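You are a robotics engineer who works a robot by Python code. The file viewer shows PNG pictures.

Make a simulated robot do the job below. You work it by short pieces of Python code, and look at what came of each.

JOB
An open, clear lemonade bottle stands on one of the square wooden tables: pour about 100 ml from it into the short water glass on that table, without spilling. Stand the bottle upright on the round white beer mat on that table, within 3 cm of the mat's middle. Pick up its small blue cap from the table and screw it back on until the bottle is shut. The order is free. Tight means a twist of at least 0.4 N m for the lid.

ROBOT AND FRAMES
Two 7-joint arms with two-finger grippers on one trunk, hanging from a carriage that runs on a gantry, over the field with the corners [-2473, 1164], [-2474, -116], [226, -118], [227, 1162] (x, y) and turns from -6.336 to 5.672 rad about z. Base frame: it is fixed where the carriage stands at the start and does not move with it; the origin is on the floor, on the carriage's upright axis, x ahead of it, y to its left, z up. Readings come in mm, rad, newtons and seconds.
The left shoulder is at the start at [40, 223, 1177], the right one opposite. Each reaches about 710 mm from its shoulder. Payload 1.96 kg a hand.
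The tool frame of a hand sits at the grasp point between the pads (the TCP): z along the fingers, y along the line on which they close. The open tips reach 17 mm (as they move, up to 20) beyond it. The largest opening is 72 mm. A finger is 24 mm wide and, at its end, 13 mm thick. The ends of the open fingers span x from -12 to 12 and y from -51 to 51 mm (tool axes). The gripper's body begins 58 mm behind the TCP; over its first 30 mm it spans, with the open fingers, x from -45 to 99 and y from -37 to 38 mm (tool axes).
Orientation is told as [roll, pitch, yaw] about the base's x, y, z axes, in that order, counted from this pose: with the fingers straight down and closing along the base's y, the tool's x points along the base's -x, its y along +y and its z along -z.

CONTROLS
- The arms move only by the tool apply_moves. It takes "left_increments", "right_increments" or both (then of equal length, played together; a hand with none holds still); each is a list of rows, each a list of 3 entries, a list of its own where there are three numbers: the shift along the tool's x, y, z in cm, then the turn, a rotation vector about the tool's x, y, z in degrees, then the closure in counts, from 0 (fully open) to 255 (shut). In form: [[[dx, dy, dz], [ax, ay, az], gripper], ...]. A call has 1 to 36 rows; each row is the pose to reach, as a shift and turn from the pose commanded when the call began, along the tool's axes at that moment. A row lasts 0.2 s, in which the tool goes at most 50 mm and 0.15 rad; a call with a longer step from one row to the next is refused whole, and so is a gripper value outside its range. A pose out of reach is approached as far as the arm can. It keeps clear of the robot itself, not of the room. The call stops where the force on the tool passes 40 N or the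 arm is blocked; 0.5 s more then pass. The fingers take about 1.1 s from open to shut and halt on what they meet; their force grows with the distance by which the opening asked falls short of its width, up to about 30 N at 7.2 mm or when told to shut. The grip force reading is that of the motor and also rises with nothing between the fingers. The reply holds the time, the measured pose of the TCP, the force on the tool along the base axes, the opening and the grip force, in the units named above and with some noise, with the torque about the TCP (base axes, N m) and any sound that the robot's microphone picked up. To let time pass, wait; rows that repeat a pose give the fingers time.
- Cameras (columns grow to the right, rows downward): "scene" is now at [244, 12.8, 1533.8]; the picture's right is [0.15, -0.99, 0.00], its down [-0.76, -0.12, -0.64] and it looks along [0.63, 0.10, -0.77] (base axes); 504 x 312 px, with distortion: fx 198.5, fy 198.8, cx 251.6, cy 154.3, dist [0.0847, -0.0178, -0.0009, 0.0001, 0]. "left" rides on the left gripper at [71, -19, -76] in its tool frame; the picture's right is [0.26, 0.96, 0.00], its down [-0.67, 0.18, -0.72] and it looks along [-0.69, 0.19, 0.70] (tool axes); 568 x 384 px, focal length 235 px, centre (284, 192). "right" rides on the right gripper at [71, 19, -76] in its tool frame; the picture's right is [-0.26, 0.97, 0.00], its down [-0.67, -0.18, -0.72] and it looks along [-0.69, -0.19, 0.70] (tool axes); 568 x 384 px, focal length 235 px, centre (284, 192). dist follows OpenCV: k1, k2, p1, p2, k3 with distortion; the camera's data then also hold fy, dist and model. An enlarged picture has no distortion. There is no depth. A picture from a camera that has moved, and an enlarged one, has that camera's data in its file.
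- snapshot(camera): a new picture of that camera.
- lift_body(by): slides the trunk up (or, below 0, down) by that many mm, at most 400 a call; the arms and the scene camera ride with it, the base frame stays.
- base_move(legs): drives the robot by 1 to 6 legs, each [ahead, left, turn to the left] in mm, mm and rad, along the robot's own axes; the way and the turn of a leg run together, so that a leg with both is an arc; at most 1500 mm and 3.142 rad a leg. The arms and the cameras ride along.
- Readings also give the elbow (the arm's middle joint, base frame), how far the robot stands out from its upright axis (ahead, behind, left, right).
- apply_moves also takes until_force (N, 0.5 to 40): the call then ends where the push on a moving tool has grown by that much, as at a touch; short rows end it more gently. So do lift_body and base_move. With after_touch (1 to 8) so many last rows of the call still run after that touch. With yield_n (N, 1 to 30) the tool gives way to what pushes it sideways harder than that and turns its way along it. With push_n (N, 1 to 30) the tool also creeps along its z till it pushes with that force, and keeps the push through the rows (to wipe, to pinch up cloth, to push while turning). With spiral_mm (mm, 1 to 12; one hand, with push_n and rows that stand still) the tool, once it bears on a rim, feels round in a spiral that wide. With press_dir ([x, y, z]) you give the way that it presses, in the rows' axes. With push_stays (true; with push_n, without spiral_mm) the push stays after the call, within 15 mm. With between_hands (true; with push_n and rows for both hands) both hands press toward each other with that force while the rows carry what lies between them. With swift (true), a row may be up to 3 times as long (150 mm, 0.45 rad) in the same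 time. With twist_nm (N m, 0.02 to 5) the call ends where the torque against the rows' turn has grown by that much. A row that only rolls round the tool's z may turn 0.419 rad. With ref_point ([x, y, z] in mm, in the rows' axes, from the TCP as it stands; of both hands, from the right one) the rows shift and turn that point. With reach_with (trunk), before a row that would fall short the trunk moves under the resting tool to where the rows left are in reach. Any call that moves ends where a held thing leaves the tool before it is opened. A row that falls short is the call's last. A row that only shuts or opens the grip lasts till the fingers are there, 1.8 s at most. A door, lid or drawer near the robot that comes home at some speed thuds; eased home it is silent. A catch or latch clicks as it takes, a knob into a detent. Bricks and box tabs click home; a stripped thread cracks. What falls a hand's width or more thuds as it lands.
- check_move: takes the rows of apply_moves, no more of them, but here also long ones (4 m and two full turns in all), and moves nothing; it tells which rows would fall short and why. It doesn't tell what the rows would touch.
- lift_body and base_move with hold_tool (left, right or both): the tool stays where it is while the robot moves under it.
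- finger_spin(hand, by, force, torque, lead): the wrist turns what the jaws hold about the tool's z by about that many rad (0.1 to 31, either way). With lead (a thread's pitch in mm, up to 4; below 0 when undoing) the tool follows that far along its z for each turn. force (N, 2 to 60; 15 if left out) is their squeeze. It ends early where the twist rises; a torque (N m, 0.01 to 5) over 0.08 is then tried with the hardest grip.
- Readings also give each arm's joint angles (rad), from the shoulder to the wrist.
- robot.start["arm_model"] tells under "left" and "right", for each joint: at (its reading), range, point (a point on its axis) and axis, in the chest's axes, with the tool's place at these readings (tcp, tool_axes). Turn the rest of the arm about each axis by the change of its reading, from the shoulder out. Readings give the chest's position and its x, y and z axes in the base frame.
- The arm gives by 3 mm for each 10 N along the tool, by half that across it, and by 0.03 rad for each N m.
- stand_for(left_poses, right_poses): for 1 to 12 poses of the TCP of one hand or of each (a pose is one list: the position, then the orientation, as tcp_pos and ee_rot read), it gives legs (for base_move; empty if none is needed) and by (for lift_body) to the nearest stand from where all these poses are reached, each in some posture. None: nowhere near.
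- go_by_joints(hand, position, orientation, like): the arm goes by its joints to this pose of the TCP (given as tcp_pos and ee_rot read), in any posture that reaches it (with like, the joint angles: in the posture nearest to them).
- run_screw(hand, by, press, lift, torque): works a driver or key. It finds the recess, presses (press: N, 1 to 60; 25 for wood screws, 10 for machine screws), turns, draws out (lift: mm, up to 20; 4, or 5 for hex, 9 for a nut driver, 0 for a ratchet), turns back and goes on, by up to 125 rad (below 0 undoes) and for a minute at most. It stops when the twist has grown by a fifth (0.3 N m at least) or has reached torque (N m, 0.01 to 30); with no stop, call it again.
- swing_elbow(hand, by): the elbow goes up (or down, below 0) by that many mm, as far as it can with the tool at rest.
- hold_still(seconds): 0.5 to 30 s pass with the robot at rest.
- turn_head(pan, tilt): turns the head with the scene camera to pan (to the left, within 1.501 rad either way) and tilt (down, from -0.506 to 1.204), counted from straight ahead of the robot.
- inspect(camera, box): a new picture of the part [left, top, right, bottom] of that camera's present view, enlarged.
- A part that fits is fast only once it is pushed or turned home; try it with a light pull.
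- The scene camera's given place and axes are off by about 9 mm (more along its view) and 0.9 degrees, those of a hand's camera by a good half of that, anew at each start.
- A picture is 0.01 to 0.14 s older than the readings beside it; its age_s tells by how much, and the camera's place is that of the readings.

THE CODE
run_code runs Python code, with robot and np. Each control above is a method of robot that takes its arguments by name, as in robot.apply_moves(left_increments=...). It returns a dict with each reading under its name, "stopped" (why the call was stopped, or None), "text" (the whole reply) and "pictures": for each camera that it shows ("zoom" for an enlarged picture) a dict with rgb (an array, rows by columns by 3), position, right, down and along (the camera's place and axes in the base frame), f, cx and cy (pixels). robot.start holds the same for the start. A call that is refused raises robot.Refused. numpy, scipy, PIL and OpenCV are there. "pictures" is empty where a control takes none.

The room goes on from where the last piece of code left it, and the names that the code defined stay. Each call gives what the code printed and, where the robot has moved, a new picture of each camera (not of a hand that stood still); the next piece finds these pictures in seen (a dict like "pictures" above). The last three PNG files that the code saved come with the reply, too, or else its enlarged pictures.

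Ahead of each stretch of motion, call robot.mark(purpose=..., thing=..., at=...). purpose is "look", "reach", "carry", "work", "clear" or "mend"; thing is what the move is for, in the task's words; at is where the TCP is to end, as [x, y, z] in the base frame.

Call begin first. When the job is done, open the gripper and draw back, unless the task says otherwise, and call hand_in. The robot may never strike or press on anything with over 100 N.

Request:
begin()

```text
The code runs in /workdir/runs/start0.
time_s: 0.0
left_tcp_pos: [406.1, 108.0, 1139.2]
left_ee_rot: [0.0, 0.001, -0.001]
left_ft_force: [1.1, -0.2, 0.1]
left_wrist_torque: [-0.01, 0.01, -0.02]
left_gripper_width: 72.1
left_grip_force: 0.1
left_joint angles: [2.731, -0.04, 0.422, 1.621, 0.297, -1.112, 0.136]
left_elbow: [168.6, 199.1, 1404.7]
right_tcp_pos: [319.6, -238.9, 1096.7]
right_ee_rot: [-0.001, 0.001, 0.002]
right_ft_force: [-0.5, -1.3, 0.5]
right_wrist_torque: [0.0, 0.0, 0.04]
right_gripper_width: 72.1
right_grip_force: 0.0
right_joint angles: [2.953, -0.298, -0.347, 2.178, -0.51, -0.813, 0.08]
right_elbow: [114.1, -155.6, 1418.2]
trunk travel left (down, up): [-500.0, 340.0]
robot x, y, heading: [0.4, -1.3, -0.0]
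stands out: [451.0, 94.0, 278.0, 290.0]
chest position: [-0.6, 0.5, 1175.9]
chest axes: [[1.0, 0.0, 0.0], [0.0, 1.0, 0.0], [0.0, 0.0, 1.0]]
head pan, tilt: [0.15, 0.878]
at 0 s; pictures: scene, right, left
```

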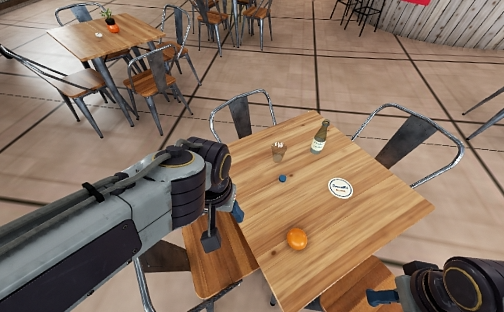

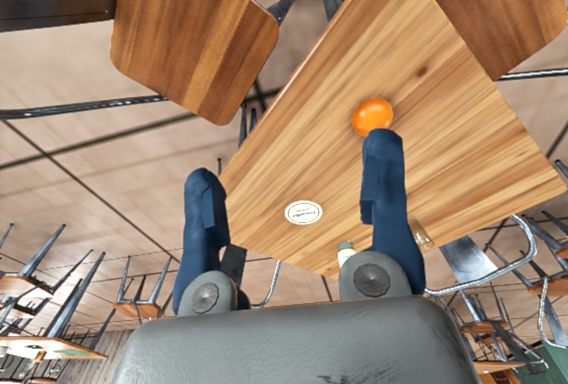

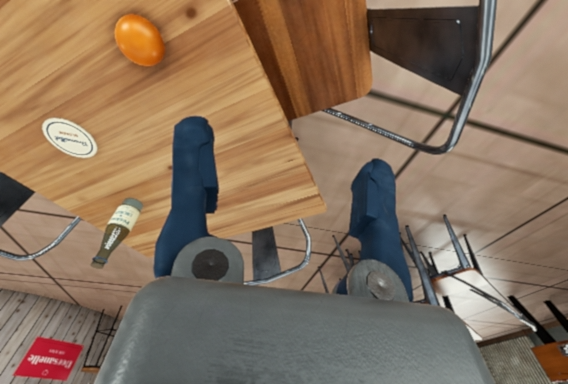

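```python
import numpy as np, cv2
from PIL import Image
s=robot.start
print(s.keys())
for k,p in s['pictures'].items():
    print(k,{a:(b if a!='rgb' else b.shape) for a,b in p.items()})
print(s['arm_model'])
r=robot.inspect(camera='scene',box=[260,105,360,205])
z=r['pictures']['zoom']; print({a:(b if a!='rgb' else b.shape) for a,b in z.items()})
Image.fromarray(z['rgb']).save('a.png')
print(r['text'])
```

```text
dict_keys(['stopped', 'text', 'time_s', 'left_tcp_pos', 'left_ee_rot', 'left_ft_force', 'left_wrist_torque', 'left_gripper_width', 'left_grip_force', 'left_joint angles', 'left_elbow', 'right_tcp_pos', 'right_ee_rot', 'right_ft_force', 'right_wrist_torque', 'right_gripper_width', 'right_grip_force', 'right_joint angles', 'right_elbow', 'trunk travel left (down, up)', 'robot x, y, heading', 'stands out', 'chest position', 'chest axes', 'head pan, tilt', 'pictures', 'arm_model'])
scene {'position': array([ 244. ,   12.8, 1533.8]), 'right': array([ 0.1499, -0.9887,  0.    ]), 'down': array([-0.7603, -0.1153, -0.6393]), 'along': array([ 0.6321,  0.0958, -0.769 ]), 'f': 198.5, 'cx': 251.6, 'cy': 154.3, 'fy': 198.8, 'dist': array([ 0.0847, -0.0178, -0.0009,  0.0001,  0.    ]), 'model': 'radial', 'age_s': 0.048, 'rgb': (312, 504, 3)}
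right {'position': array([ 248.8, -218.5, 1172.8]), 'right': array([ 2.629e-01,  9.649e-01, -7.000e-04]), 'down': array([ 0.674 , -0.1831,  0.7157]), 'along': array([ 0.6904, -0.1887, -0.6984]), 'f': 235.0, 'cx': 284.0, 'cy': 192.0, 'age_s': 0.018, 'rgb': (384, 568, 3)}
left {'position': array([ 334.2,   88.3, 1214.8]), 'right': array([-0.2616,  0.9651, -0.0017]), 'down': array([0.6746, 0.184 , 0.7148]), 'along': array([ 0.6902,  0.1859, -0.6993]), 'f': 235.0, 'cx': 284.0, 'cy': 192.0, 'age_s': 0.038, 'rgb': (384, 568, 3)}
{'left': {'at': [2.73144, -0.03997, 0.4215, 1.62106, 0.29688, -1.11108, 0.13648], 'range': [[-1.15192, 2.96706], [-0.40143, 2.56563], [-2.56563, 2.56563], [0.03491, 2.51327], [-1.46608, 1.46608], [-2.00713, 2.00713], [-3.00197, 3.00197]], 'point': [[40.0, 157.9, 0.0], [40.0, 222.7, 0.0], [71.1, 219.6, 71.7], [166.9, 200.9, 228.3], [344.2, 116.4, 166.6], [405.8, 107.9, 135.8], [405.8, 107.9, 80.8]], 'axis': [[0.0, -1.0, 0.0], [-0.9171, 0.0, 0.3987], [-0.3984, 0.0399, -0.9163], [0.3897, 0.9117, -0.1298], [0.4396, -0.0604, 0.8962], [-0.1359, -0.9907, -0.0001], [-0.0001, 0.0, 1.0]], 'slides': [False, False, False, False, False, False, False], 'tcp': [405.8, 107.9, -37.2], 'tool_axes': [[-1.0, -0.0001, -0.0001], [-0.0001, 1.0, 0.0], [0.0001, 0.0, -1.0]]}, 'right': {'at': [2.95257, -0.29775, -0.34802, 2.1773, -0.50946, -0.81367, 0.08046], 'range': [[-1.15192, 2.96706], [-0.40143, 2.56563], [-2.56563, 2.56563], [0.03491, 2.51327], [-1.46608, 1.46608], [-2.00713, 2.00713], [-3.00197, 3.00197]], 'point': [[40.0, -157.9, 0.0], [40.0, -222.7, 0.0], [54.0, -199.7, 73.4], [113.0, -155.3, 242.5], [269.0, -242.5, 140.4], [319.3, -238.5, 92.7], [319.3, -238.5, 37.7]], 'axis': [[0.0, -1.0, 0.0], [0.9822, 0.0, -0.1879], [0.1797, 0.2933, 0.939], [0.2831, 0.8987, -0.3349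], [-0.6846, -0.0551, -0.7268], [0.0804, -0.9968, -0.0001], [0.0, 0.0001, -1.0]], 'slides': [False, False, False, False, False, False, False], 'tcp': [319.3, -238.5, -80.3], 'tool_axes': [[-1.0, 0.0, 0.0], [0.0, 1.0, 0.0001], [0.0, 0.0001, -1.0]]}}
{'position': array([ 244. ,   12.8, 1533.8]), 'right': array([ 0.1499, -0.9887,  0.    ]), 'down': array([-0.7603, -0.1153, -0.6393]), 'along': array([ 0.6321,  0.0958, -0.769 ]), 'f': 624.9, 'cx': 71.9, 'cy': 153.9, 'age_s': 0.048, 'rgb': (313, 504, 3)}
3.15 times; it has an f, cx and cy of its own
at 0 s; pictures: a.png
```

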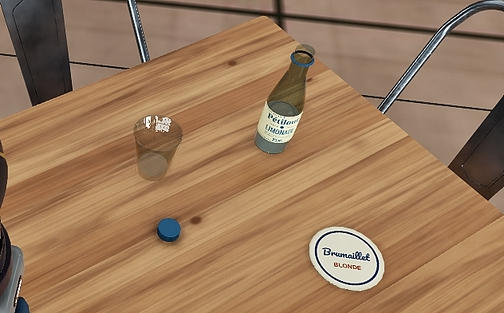

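```python
def zoom(cam,cx,cy,w,name=None,up=2):
    W,H=(504,312) if cam=='scene' else (568,384)
    h=w*H/W
    l=min(max(cx-w/2,0),W-w); t=min(max(cy-h/2,0),H-h)
    r=robot.inspect(camera=cam,box=[int(round(l)),int(round(t)),int(round(l+w)),int(round(t+h))])
    z=r['pictures']['zoom']
    if name: save(z,name,up)
    return z
def save(z,name,up=2):
    im=Image.fromarray(z['rgb']); im=im.resize((im.width*up,im.height*up),Image.LANCZOS); im.save(name)
def info(z): return {a:(b if a!='rgb' else b.shape) for a,b in z.items()}
zb=zoom('scene',320,137,76,'a.png'); print(info(zb))
zg=zoom('scene',281,162,76,'b.png'); print(info(zg))
zm=zoom('scene',341,188,76,'c.png'); print(info(zm))
```

```text
{'position': array([ 244. ,   12.8, 1533.8]), 'right': array([ 0.1499, -0.9887,  0.    ]), 'down': array([-0.7603, -0.1153, -0.6393]), 'along': array([ 0.6321,  0.0958, -0.769 ]), 'f': 1301.6, 'cx': -188.5, 'cy': 268.8, 'age_s': 0.048, 'rgb': (313, 504, 3)}
{'position': array([ 244. ,   12.8, 1533.8]), 'right': array([ 0.1499, -0.9887,  0.    ]), 'down': array([-0.7603, -0.1153, -0.6393]), 'along': array([ 0.6321,  0.0958, -0.769 ]), 'f': 1295.2, 'cx': 62.2, 'cy': 106.1, 'age_s': 0.048, 'rgb': (313, 504, 3)}
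{'position': array([ 244. ,   12.8, 1533.8]), 'right': array([ 0.1499, -0.9887,  0.    ]), 'down': array([-0.7603, -0.1153, -0.6393]), 'along': array([ 0.6321,  0.0958, -0.769 ]), 'f': 1305.9, 'cx': -321.8, 'cy': -62.3, 'age_s': 0.048, 'rgb': (313, 504, 3)}
at 0 s; pictures: a.png, b.png, c.png
```

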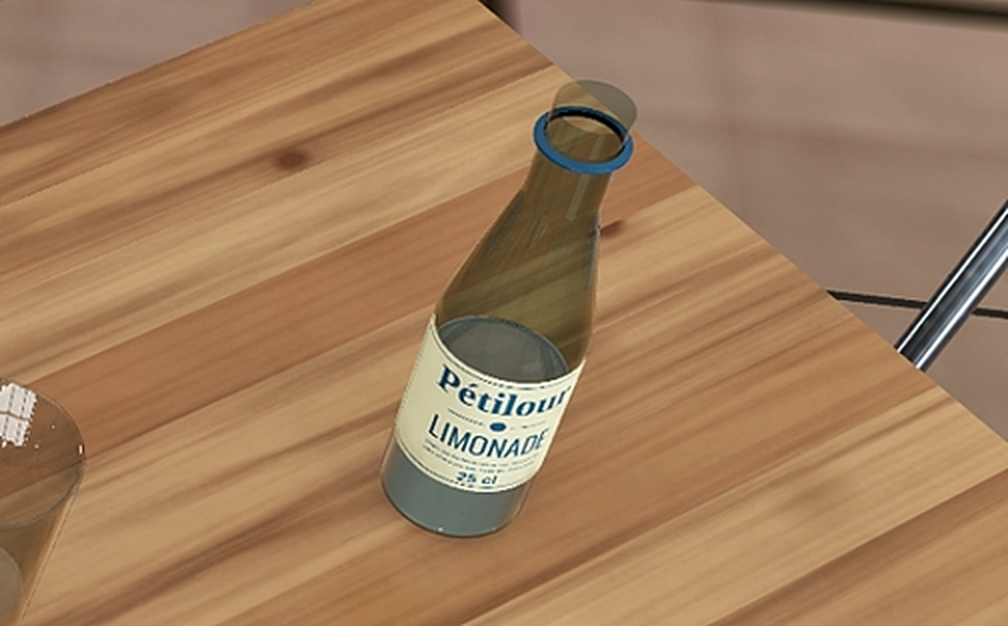

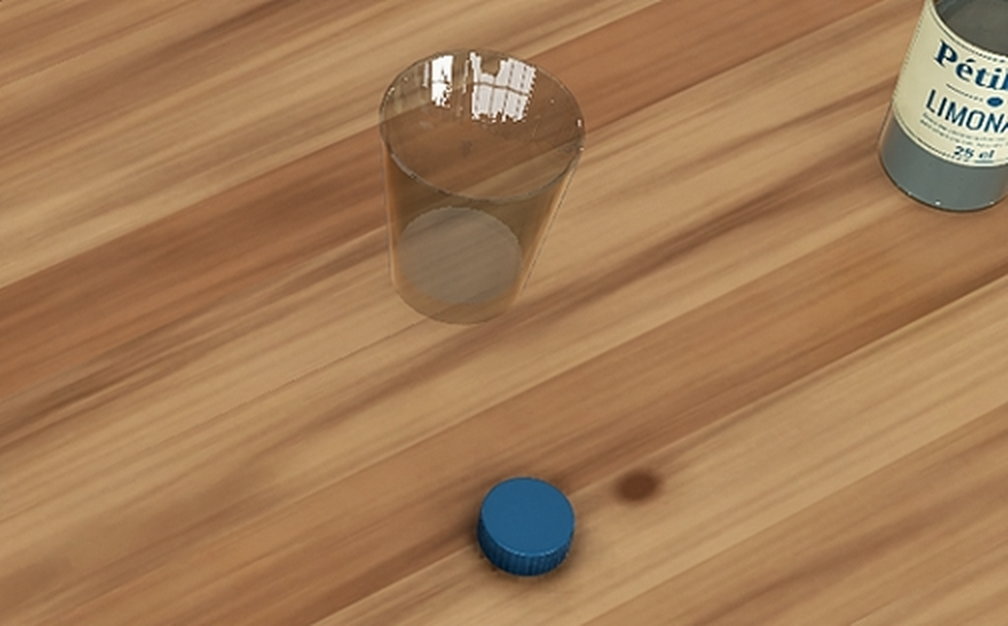

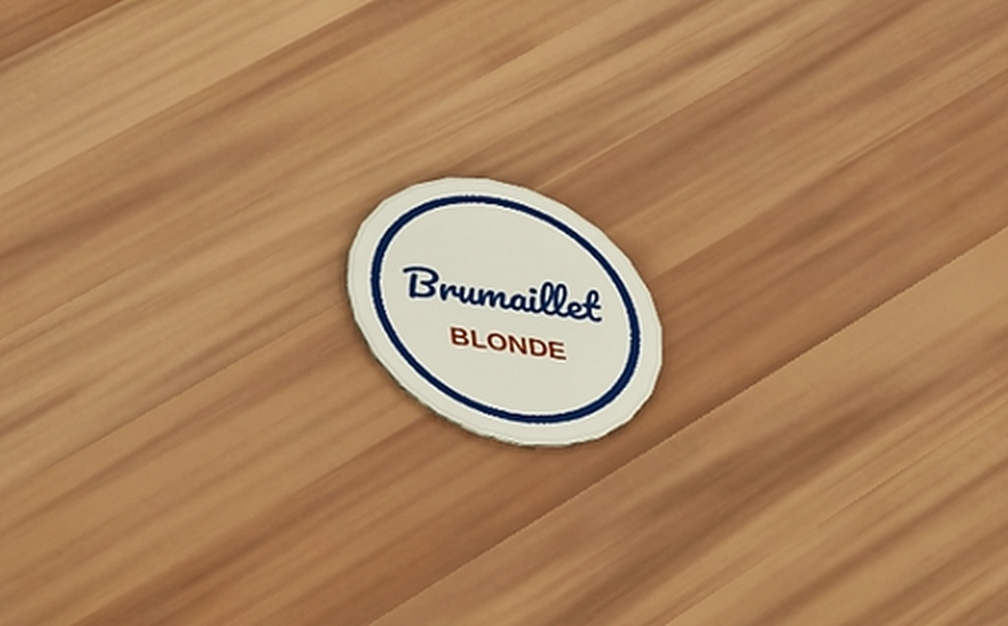

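```python
zlb=zoom('left',118,232,130,'a.png'); print(info(zlb))
zlm=zoom('left',69,137,96,'b.png'); print(info(zlm))
zrm=zoom('right',304,212,96,'c.png'); print(info(zrm))
```

```text
{'position': array([ 334.2,   88.3, 1214.8]), 'right': array([-0.2616,  0.9651, -0.0017]), 'down': array([0.6746, 0.184 , 0.7148]), 'along': array([ 0.6902,  0.1859, -0.6993]), 'f': 1025.6, 'cx': 1008.4, 'cy': 17.5, 'age_s': 0.038, 'rgb': (384, 568, 3)}
{'position': array([ 334.2,   88.3, 1214.8]), 'right': array([-0.2616,  0.9651, -0.0017]), 'down': array([0.6746, 0.184 , 0.7148]), 'along': array([ 0.6902,  0.1859, -0.6993]), 'f': 1390.6, 'cx': 1556.1, 'cy': 517.4, 'age_s': 0.038, 'rgb': (384, 568, 3)}
{'position': array([ 248.8, -218.5, 1172.8]), 'right': array([ 2.629e-01,  9.649e-01, -7.000e-04]), 'down': array([ 0.674 , -0.1831,  0.7157]), 'along': array([ 0.6904, -0.1887, -0.6984]), 'f': 1390.6, 'cx': 165.7, 'cy': 73.7, 'age_s': 0.018, 'rgb': (384, 568, 3)}
at 0 s; pictures: a.png, b.png, c.png
```

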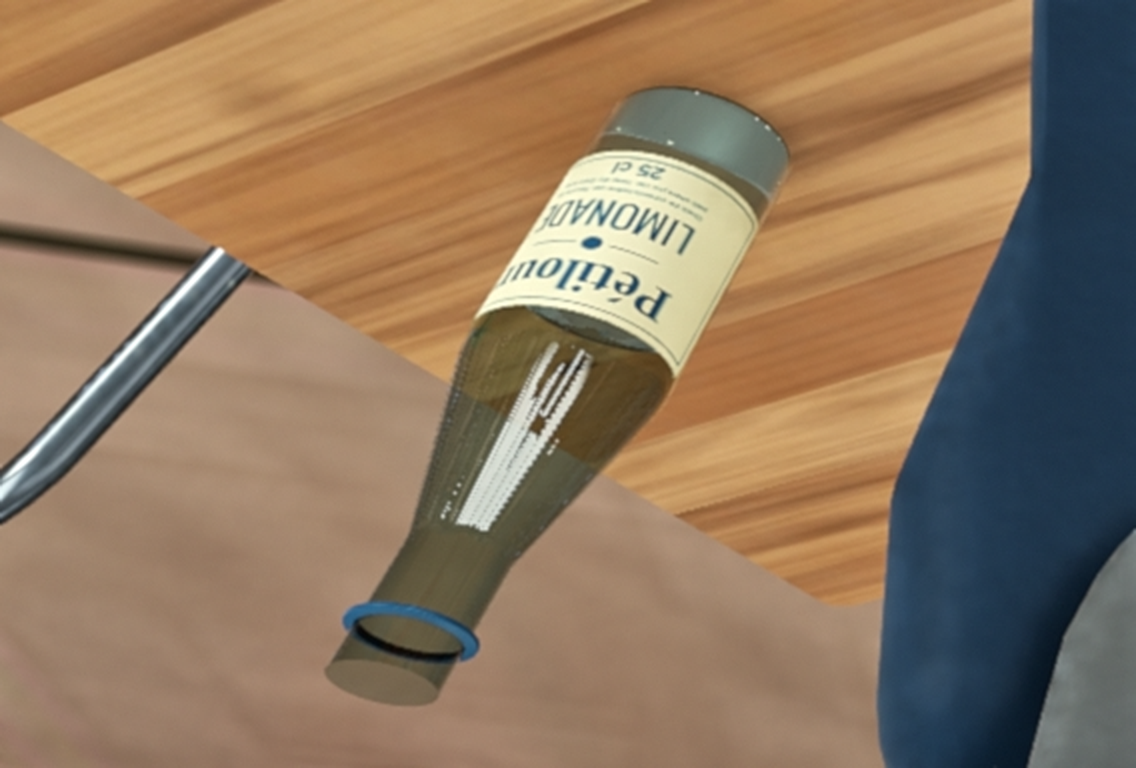

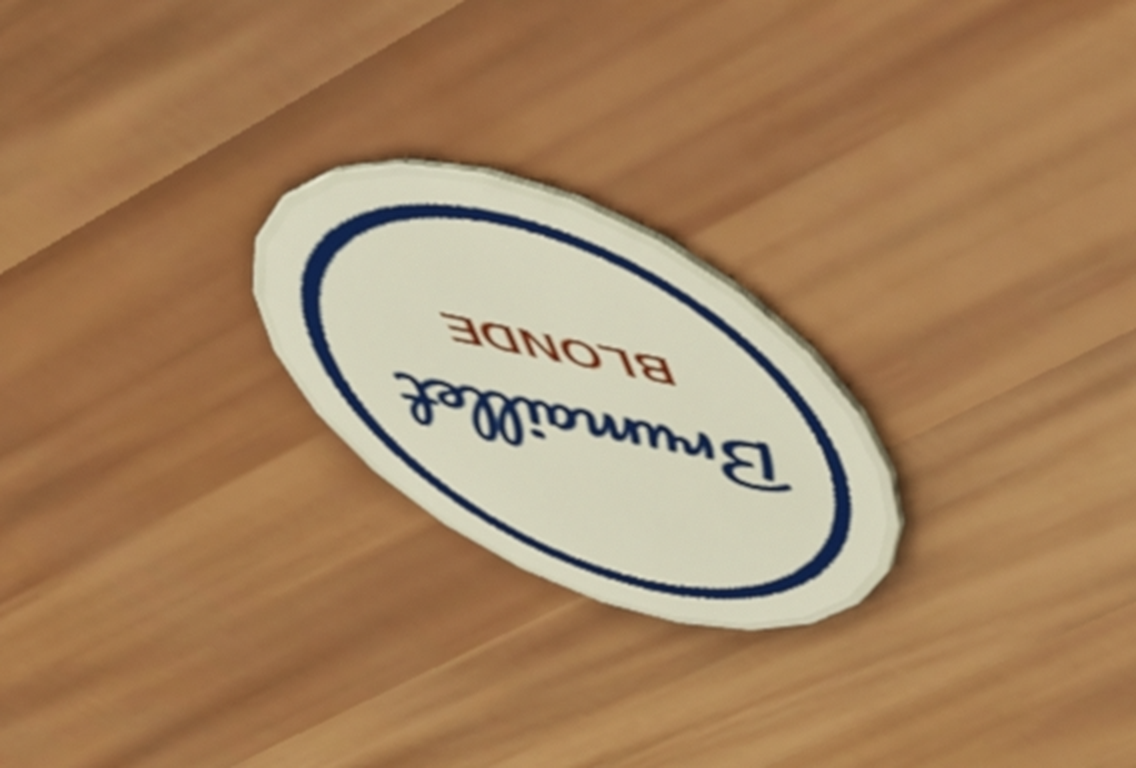

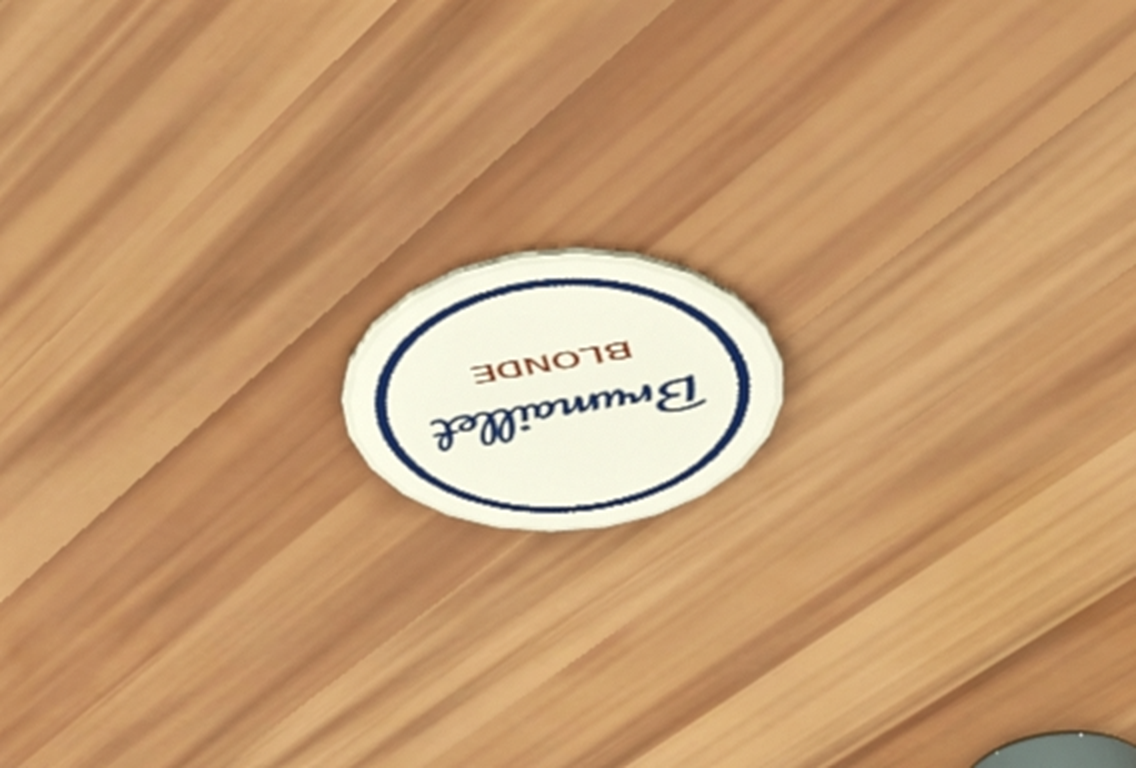

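```python
def ray(z,u,v,up=1):
    u=(u+0.5)/up-0.5; v=(v+0.5)/up-0.5
    if 'dist' in z:
        K=np.array([[z['f'],0,z['cx']],[0,z['fy'],z['cy']],[0,0,1.]])
        x,y=cv2.undistortPoints(np.array([[[u,v]]],float),K,np.array(z['dist'])).ravel()
    else:
        x=(u-z['cx'])/z['f']; y=(v-z['cy'])/z['f']
    d=x*np.array(z['right'])+y*np.array(z['down'])+np.array(z['along'])
    return np.array(z['position'],float), d/np.linalg.norm(d)
def tri(rays):
    A=np.zeros((3,3)); b=np.zeros(3)
    for o,d in rays:
        M=np.eye(3)-np.outer(d,d); A+=M; b+=M@o
    p=np.linalg.solve(A,b)
    return p,[round(float(np.linalg.norm(np.cross(p-o,d))),1) for o,d in rays]
def onz(z,u,v,h,up=1):
    o,d=ray(z,u,v,up); return o+d*(h-o[2])/d[2]
def proj(z,P,up=1):
    P=np.atleast_2d(P)-z['position']
    a=P@z['along']; x=P@z['right']/a; y=P@z['down']/a
    if 'dist' in z:
        k1,k2,p1,p2,k3=z['dist']; r2=x*x+y*y; q=1+k1*r2+k2*r2**2
        x,y=x*q+2*p1*x*y+p2*(r2+2*x*x), y*q+p1*(r2+2*y*y)+2*p2*x*y
    u=x*z['f']+z['cx']; v=y*z.get('fy',z['f'])+z['cy']
    return np.stack([(u+0.5)*up-0.5,(v+0.5)*up-0.5],1)
np.set_printoptions(precision=2,suppress=True,linewidth=160)
print('O',tri([ray(zm,499,343,2),ray(zlm,575,352,2),ray(zrm,565,359,2)]), tri([ray(zlm,575,352,2),ray(zrm,565,359,2)]))
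print('ring',tri([ray(zb,583,139,2),ray(zlb,411,632,2)]))
print('top',tri([ray(zb,595,106,2),ray(zlb,382,681,2)]))
print('dot',tri([ray(zb,498,426,2),ray(zlb,591,243,2)]))
zrb=zoom('right',380,240,130,'a.png')
zo=zoom('scene',300,230,160,'b.png')
save(s['pictures']['scene'],'c.png',3)
```

```text
O (array([ 732.38, -296.69,  763.22]), [2.2, 2.8, 1.6]) (array([ 729.96, -294.86,  764.57]), [1.9, 1.9])
ring (array([ 968.87, -212.78,  929.34]), [0.7, 0.7])
top (array([ 968.84, -212.67,  944.23]), [0.7, 0.7])
dot (array([ 941.29, -212.84,  810.83]), [0.1, 0.1])
at 0 s; pictures: a.png, b.png, c.png
```

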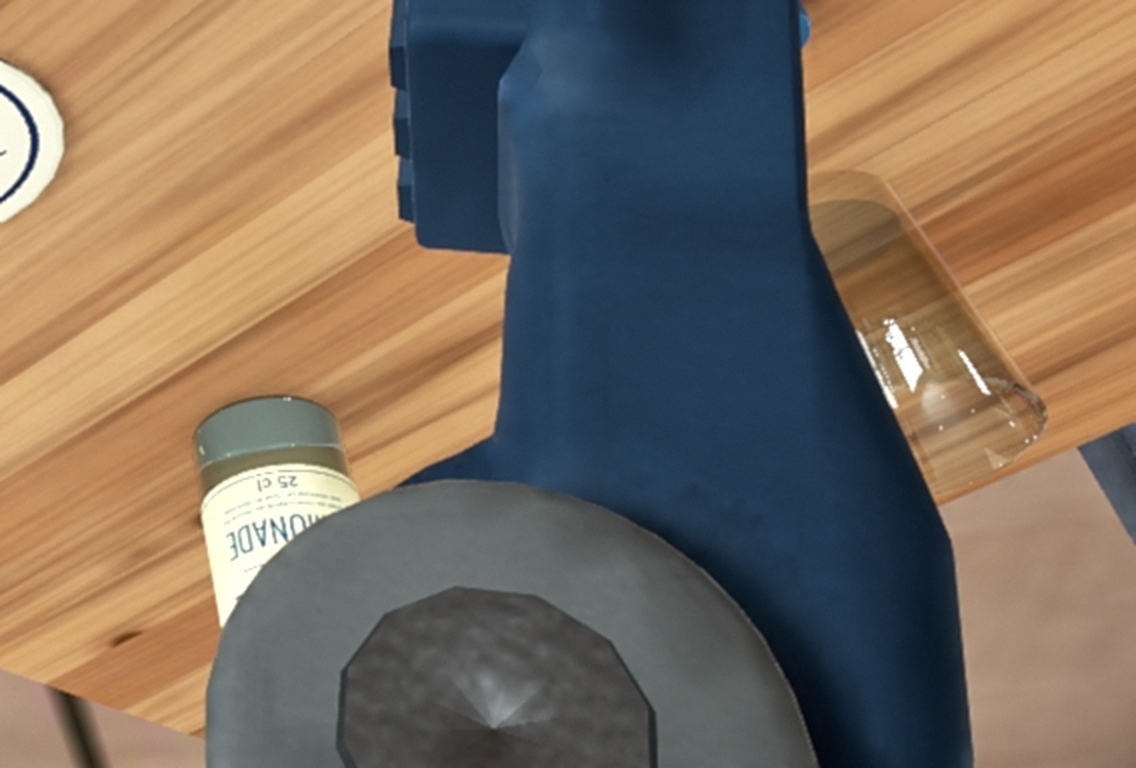

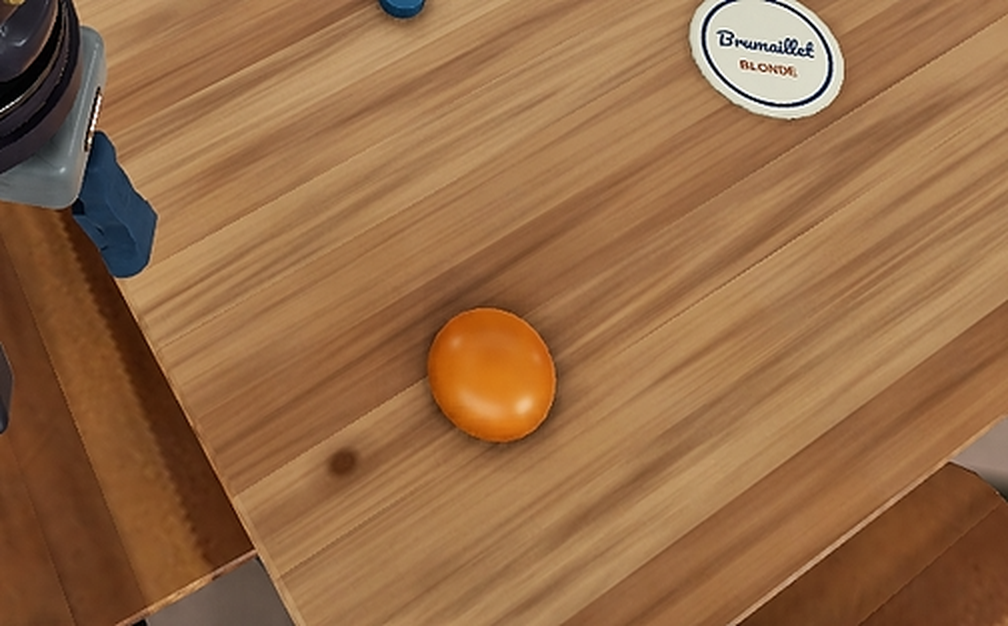

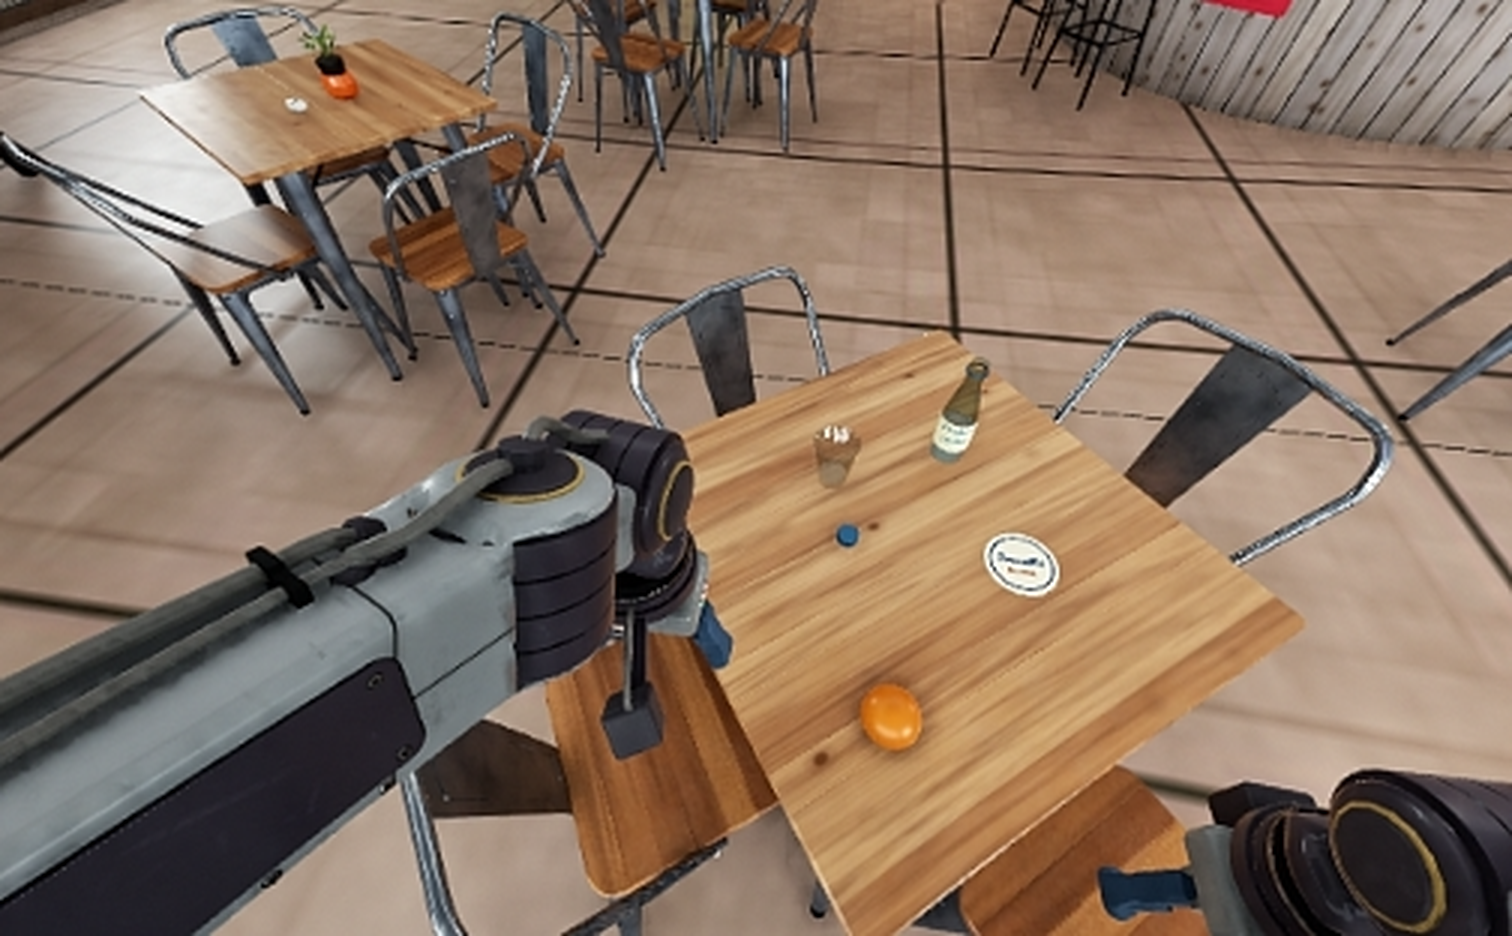

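```python
TZ=760
S=s['pictures']['scene']
for n,(u,v) in dict(far=(935,331),right=(1304,622),orange=(890,717),leftedge=(700,430),near1=(850,935),near2=(910,935),le2=(730,690)).items():
    print(n,onz(S,u,v,TZ if n!='orange' else TZ+30,3))
print('left corner',onz(s['pictures']['left'],326,211,TZ), 'chair backs',onz(S,780,270,850,3),onz(S,1170,315,850,3),onz(s['pictures']['left'],445,150,850),onz(s['pictures']['left'],488,10,850),onz(s['pictures']['right'],0,113,850))
print('mat',onz(zm,505,310,TZ+2,2), [onz(zm,u,v,TZ+2,2) for u,v in [(347,265),(662,350),(460,177),(545,447)]])
print('cap top',onz(zg,527,515,TZ+15,2),onz(zg,479,515,TZ+15,2),onz(zg,575,517,TZ+15,2))
print('glass bottom',onz(zg,456,272,TZ,2))
for h in (840,850,860): print(h,'rim',onz(zg,482,124,h,2),onz(zg,380,115,h,2),onz(zg,585,135,h,2))
def circ(c,r,n=72,axis=(0,0,1)):
    a=np.array(axis,float); a/=np.linalg.norm(a)
    e1=np.cross(a,[1,0,0]) if abs(a[0])<0.9 else np.cross(a,[0,1,0]); e1/=np.linalg.norm(e1); e2=np.cross(a,e1)
    t=np.linspace(0,2*np.pi,n+1)[:,None]
    return np.array(c)+r*(np.cos(t)*e1+np.sin(t)*e2)
def overlay(z,curves,name,up=2,col=(255,0,0)):
    im=np.array(Image.fromarray(z['rgb']).resize((z['rgb'].shape[1]*up,z['rgb'].shape[0]*up),Image.LANCZOS))
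    for c in curves:
        for p in proj(z,c,up):
            if np.all(np.abs(p)<1e4): cv2.circle(im,(int(round(p[0])),int(round(p[1]))),1,col,-1)
    Image.fromarray(im).save(name)
B=np.array([968.8,-212.7])
prof=[(760,28),(782,28),(843,28),(905,15),(929.3,17),(944.2,13.5)]
cs=[circ([*B,h],r,40) for h,r in prof]
overlay(zb,cs,'a.png'); overlay(zlb,cs,'b.png'); overlay(zrb,cs,'c.png')
```

```text
far [1283.57 -200.13  760.  ]
right [ 719.6  -648.01  760.  ]
orange [ 493.88 -110.22  790.  ]
leftedge [942.31 218.62 760.  ]
near1 [292.51 -74.54 760.  ]
near2 [ 302.21 -133.18  760.  ]
le2 [505.17  85.62 760.  ]
left corner [828.81 352.8  760.  ] chair backs [1316.18  125.89  850.  ] [1260.13 -585.28  850.  ] [506.16 446.93 850.  ] [316.94 344.57 850.  ] [ 299.07 -663.48  850.  ]
mat [ 748.06 -302.86  762.  ] [array([ 758.08, -251.7 ,  762.  ]), array([ 740.19, -352.74,  762.  ]), array([ 800.63, -294.08,  762.  ]), array([ 697.54, -309.21,  762.  ])]
cap top [753.68 -51.18 775.  ] [751.18 -34.7  775.  ] [755.35 -67.69 775.  ]
glass bottom [869.9 -20.  760. ]
840 rim [874.36 -21.14 840.  ] [873.21  15.39 840.  ] [874.61 -57.85 840.  ]
850 rim [865.28 -20.65 850.  ] [864.14  15.35 850.  ] [865.52 -56.83 850.  ]
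860 rim [856.19 -20.16 860.  ] [855.07  15.32 860.  ] [856.43 -55.81 860.  ]
at 0 s; pictures: a.png, b.png, c.png
```

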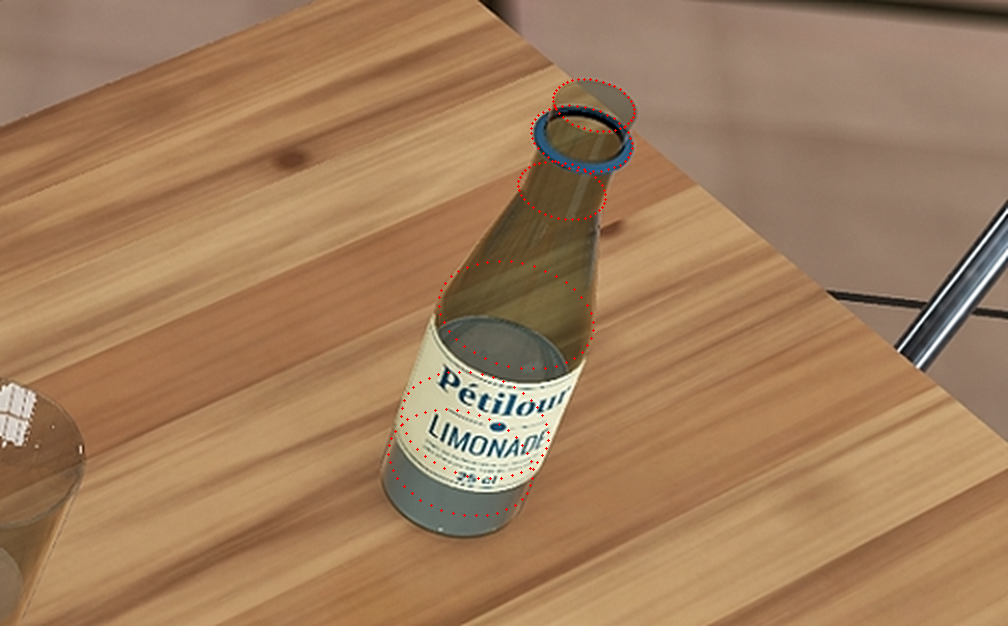

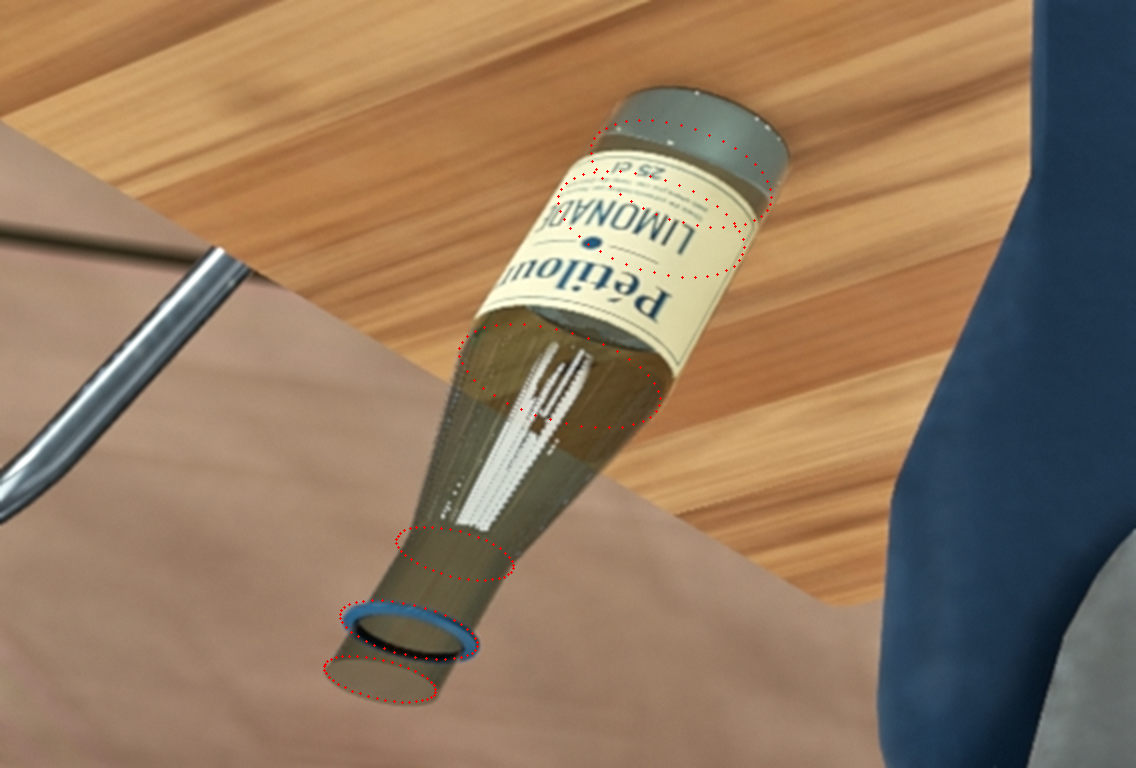

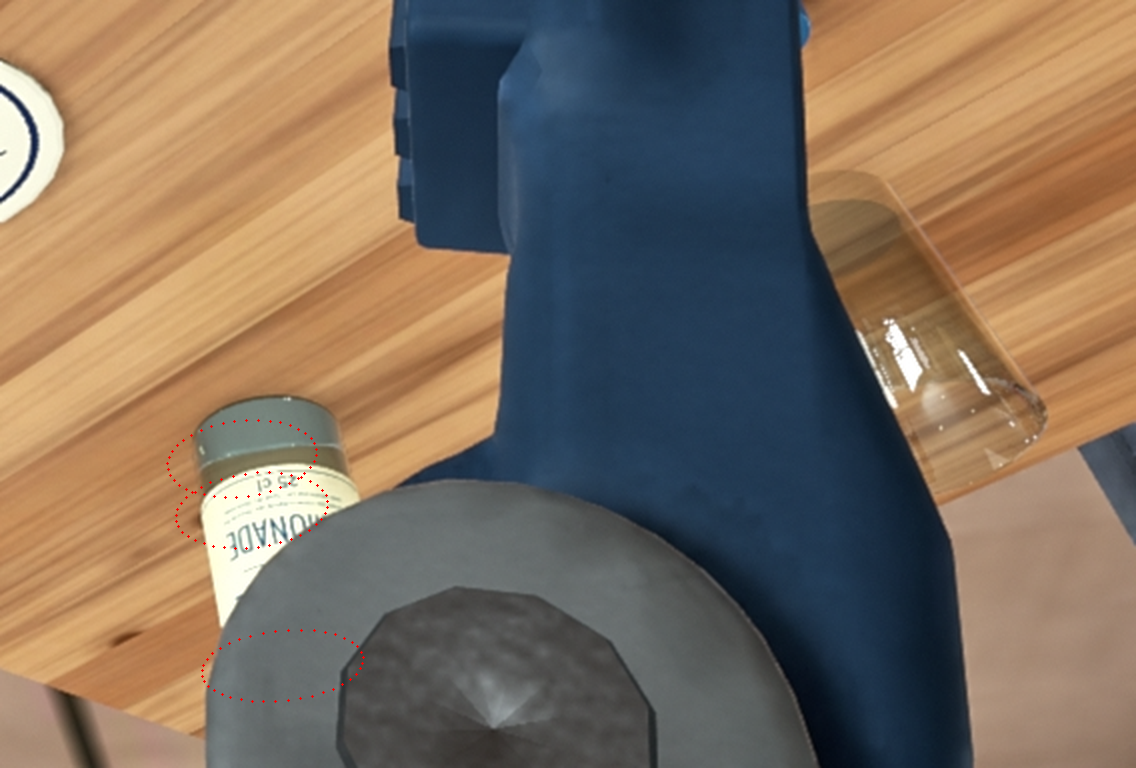

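```python
from scipy.spatial.transform import Rotation as Rot
from scipy.optimize import least_squares
import time
def mosaic(cam,k=3,region=None):
    # one big undistorted picture out of zoom tiles
    W,H=(504,312) if cam=='scene' else (568,384)
    w=W/k*1.08; h=H/k*1.08
    tiles=[]
    for i in range(k):
        for j in range(k):
            cx=(i+.5)*W/k; cy=(j+.5)*H/k
            if region is not None and (cx+w/2<region[0] or cx-w/2>region[2] or cy+h/2<region[1] or cy-h/2>region[3]): continue
            tiles.append(zoom(cam,cx,cy,w))
    f=(198.5 if cam=='scene' else 235.)*k
    out=np.zeros((H*k,W*k,3),np.uint8); CX,CY=W*k/2,H*k/2
    for t in tiles:
        a=f/t['f']; M=np.array([[a,0,CX-a*t['cx']],[0,a,CY-a*t['cy']]])
        # cx, cy are taken as counted from the picture's corner
        M[:,2]+=0.5*a-0.5
        im=cv2.warpAffine(t['rgb'],M,(W*k,H*k),flags=cv2.INTER_CUBIC)
        m=cv2.erode(cv2.warpAffine(np.full(t['rgb'].shape[:2],255,np.uint8),M,(W*k,H*k),flags=cv2.INTER_NEAREST),np.ones((5,5)))>0
        out[m]=im[m]
    t=tiles[0]
    return dict(cam=cam,rgb=out,position=np.mean([t['position'] for t in tiles],0),right=np.mean([t['right'] for t in tiles],0),down=np.mean([t['down'] for t in tiles],0),along=np.mean([t['along'] for t in tiles],0),f=f,cx=CX-0.5,cy=CY-0.5)
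t0=time.time()
V={}
for c in ('scene','left','right'): V[c+'0']=mosaic(c)
print(time.time()-t0)
def rect(z,h,x0=250,x1=1300,y0=-680,y1=380,res=1.0):
    xs=np.arange(x1,x0,-res); ys=np.arange(y1,y0,-res)
    X,Y=np.meshgrid(xs,ys,indexing='ij')
    P=np.stack([X.ravel(),Y.ravel(),np.full(X.size,h)],1)
    uv=proj(z,P); bad=((P-z['position'])@z['along'])<10; uv[bad]=-10
    uv=uv.reshape(*X.shape,2).astype(np.float32)
    return cv2.remap(z['rgb'],uv[...,0],uv[...,1],cv2.INTER_LINEAR)
ims=[rect(V[c+'0'],757) for c in ('scene','left','right')]
for n,im in zip('abc',ims): Image.fromarray(im).save(n+'.png')
```

```text
25.12911319732666
at 0 s; pictures: a.png, b.png, c.png
```

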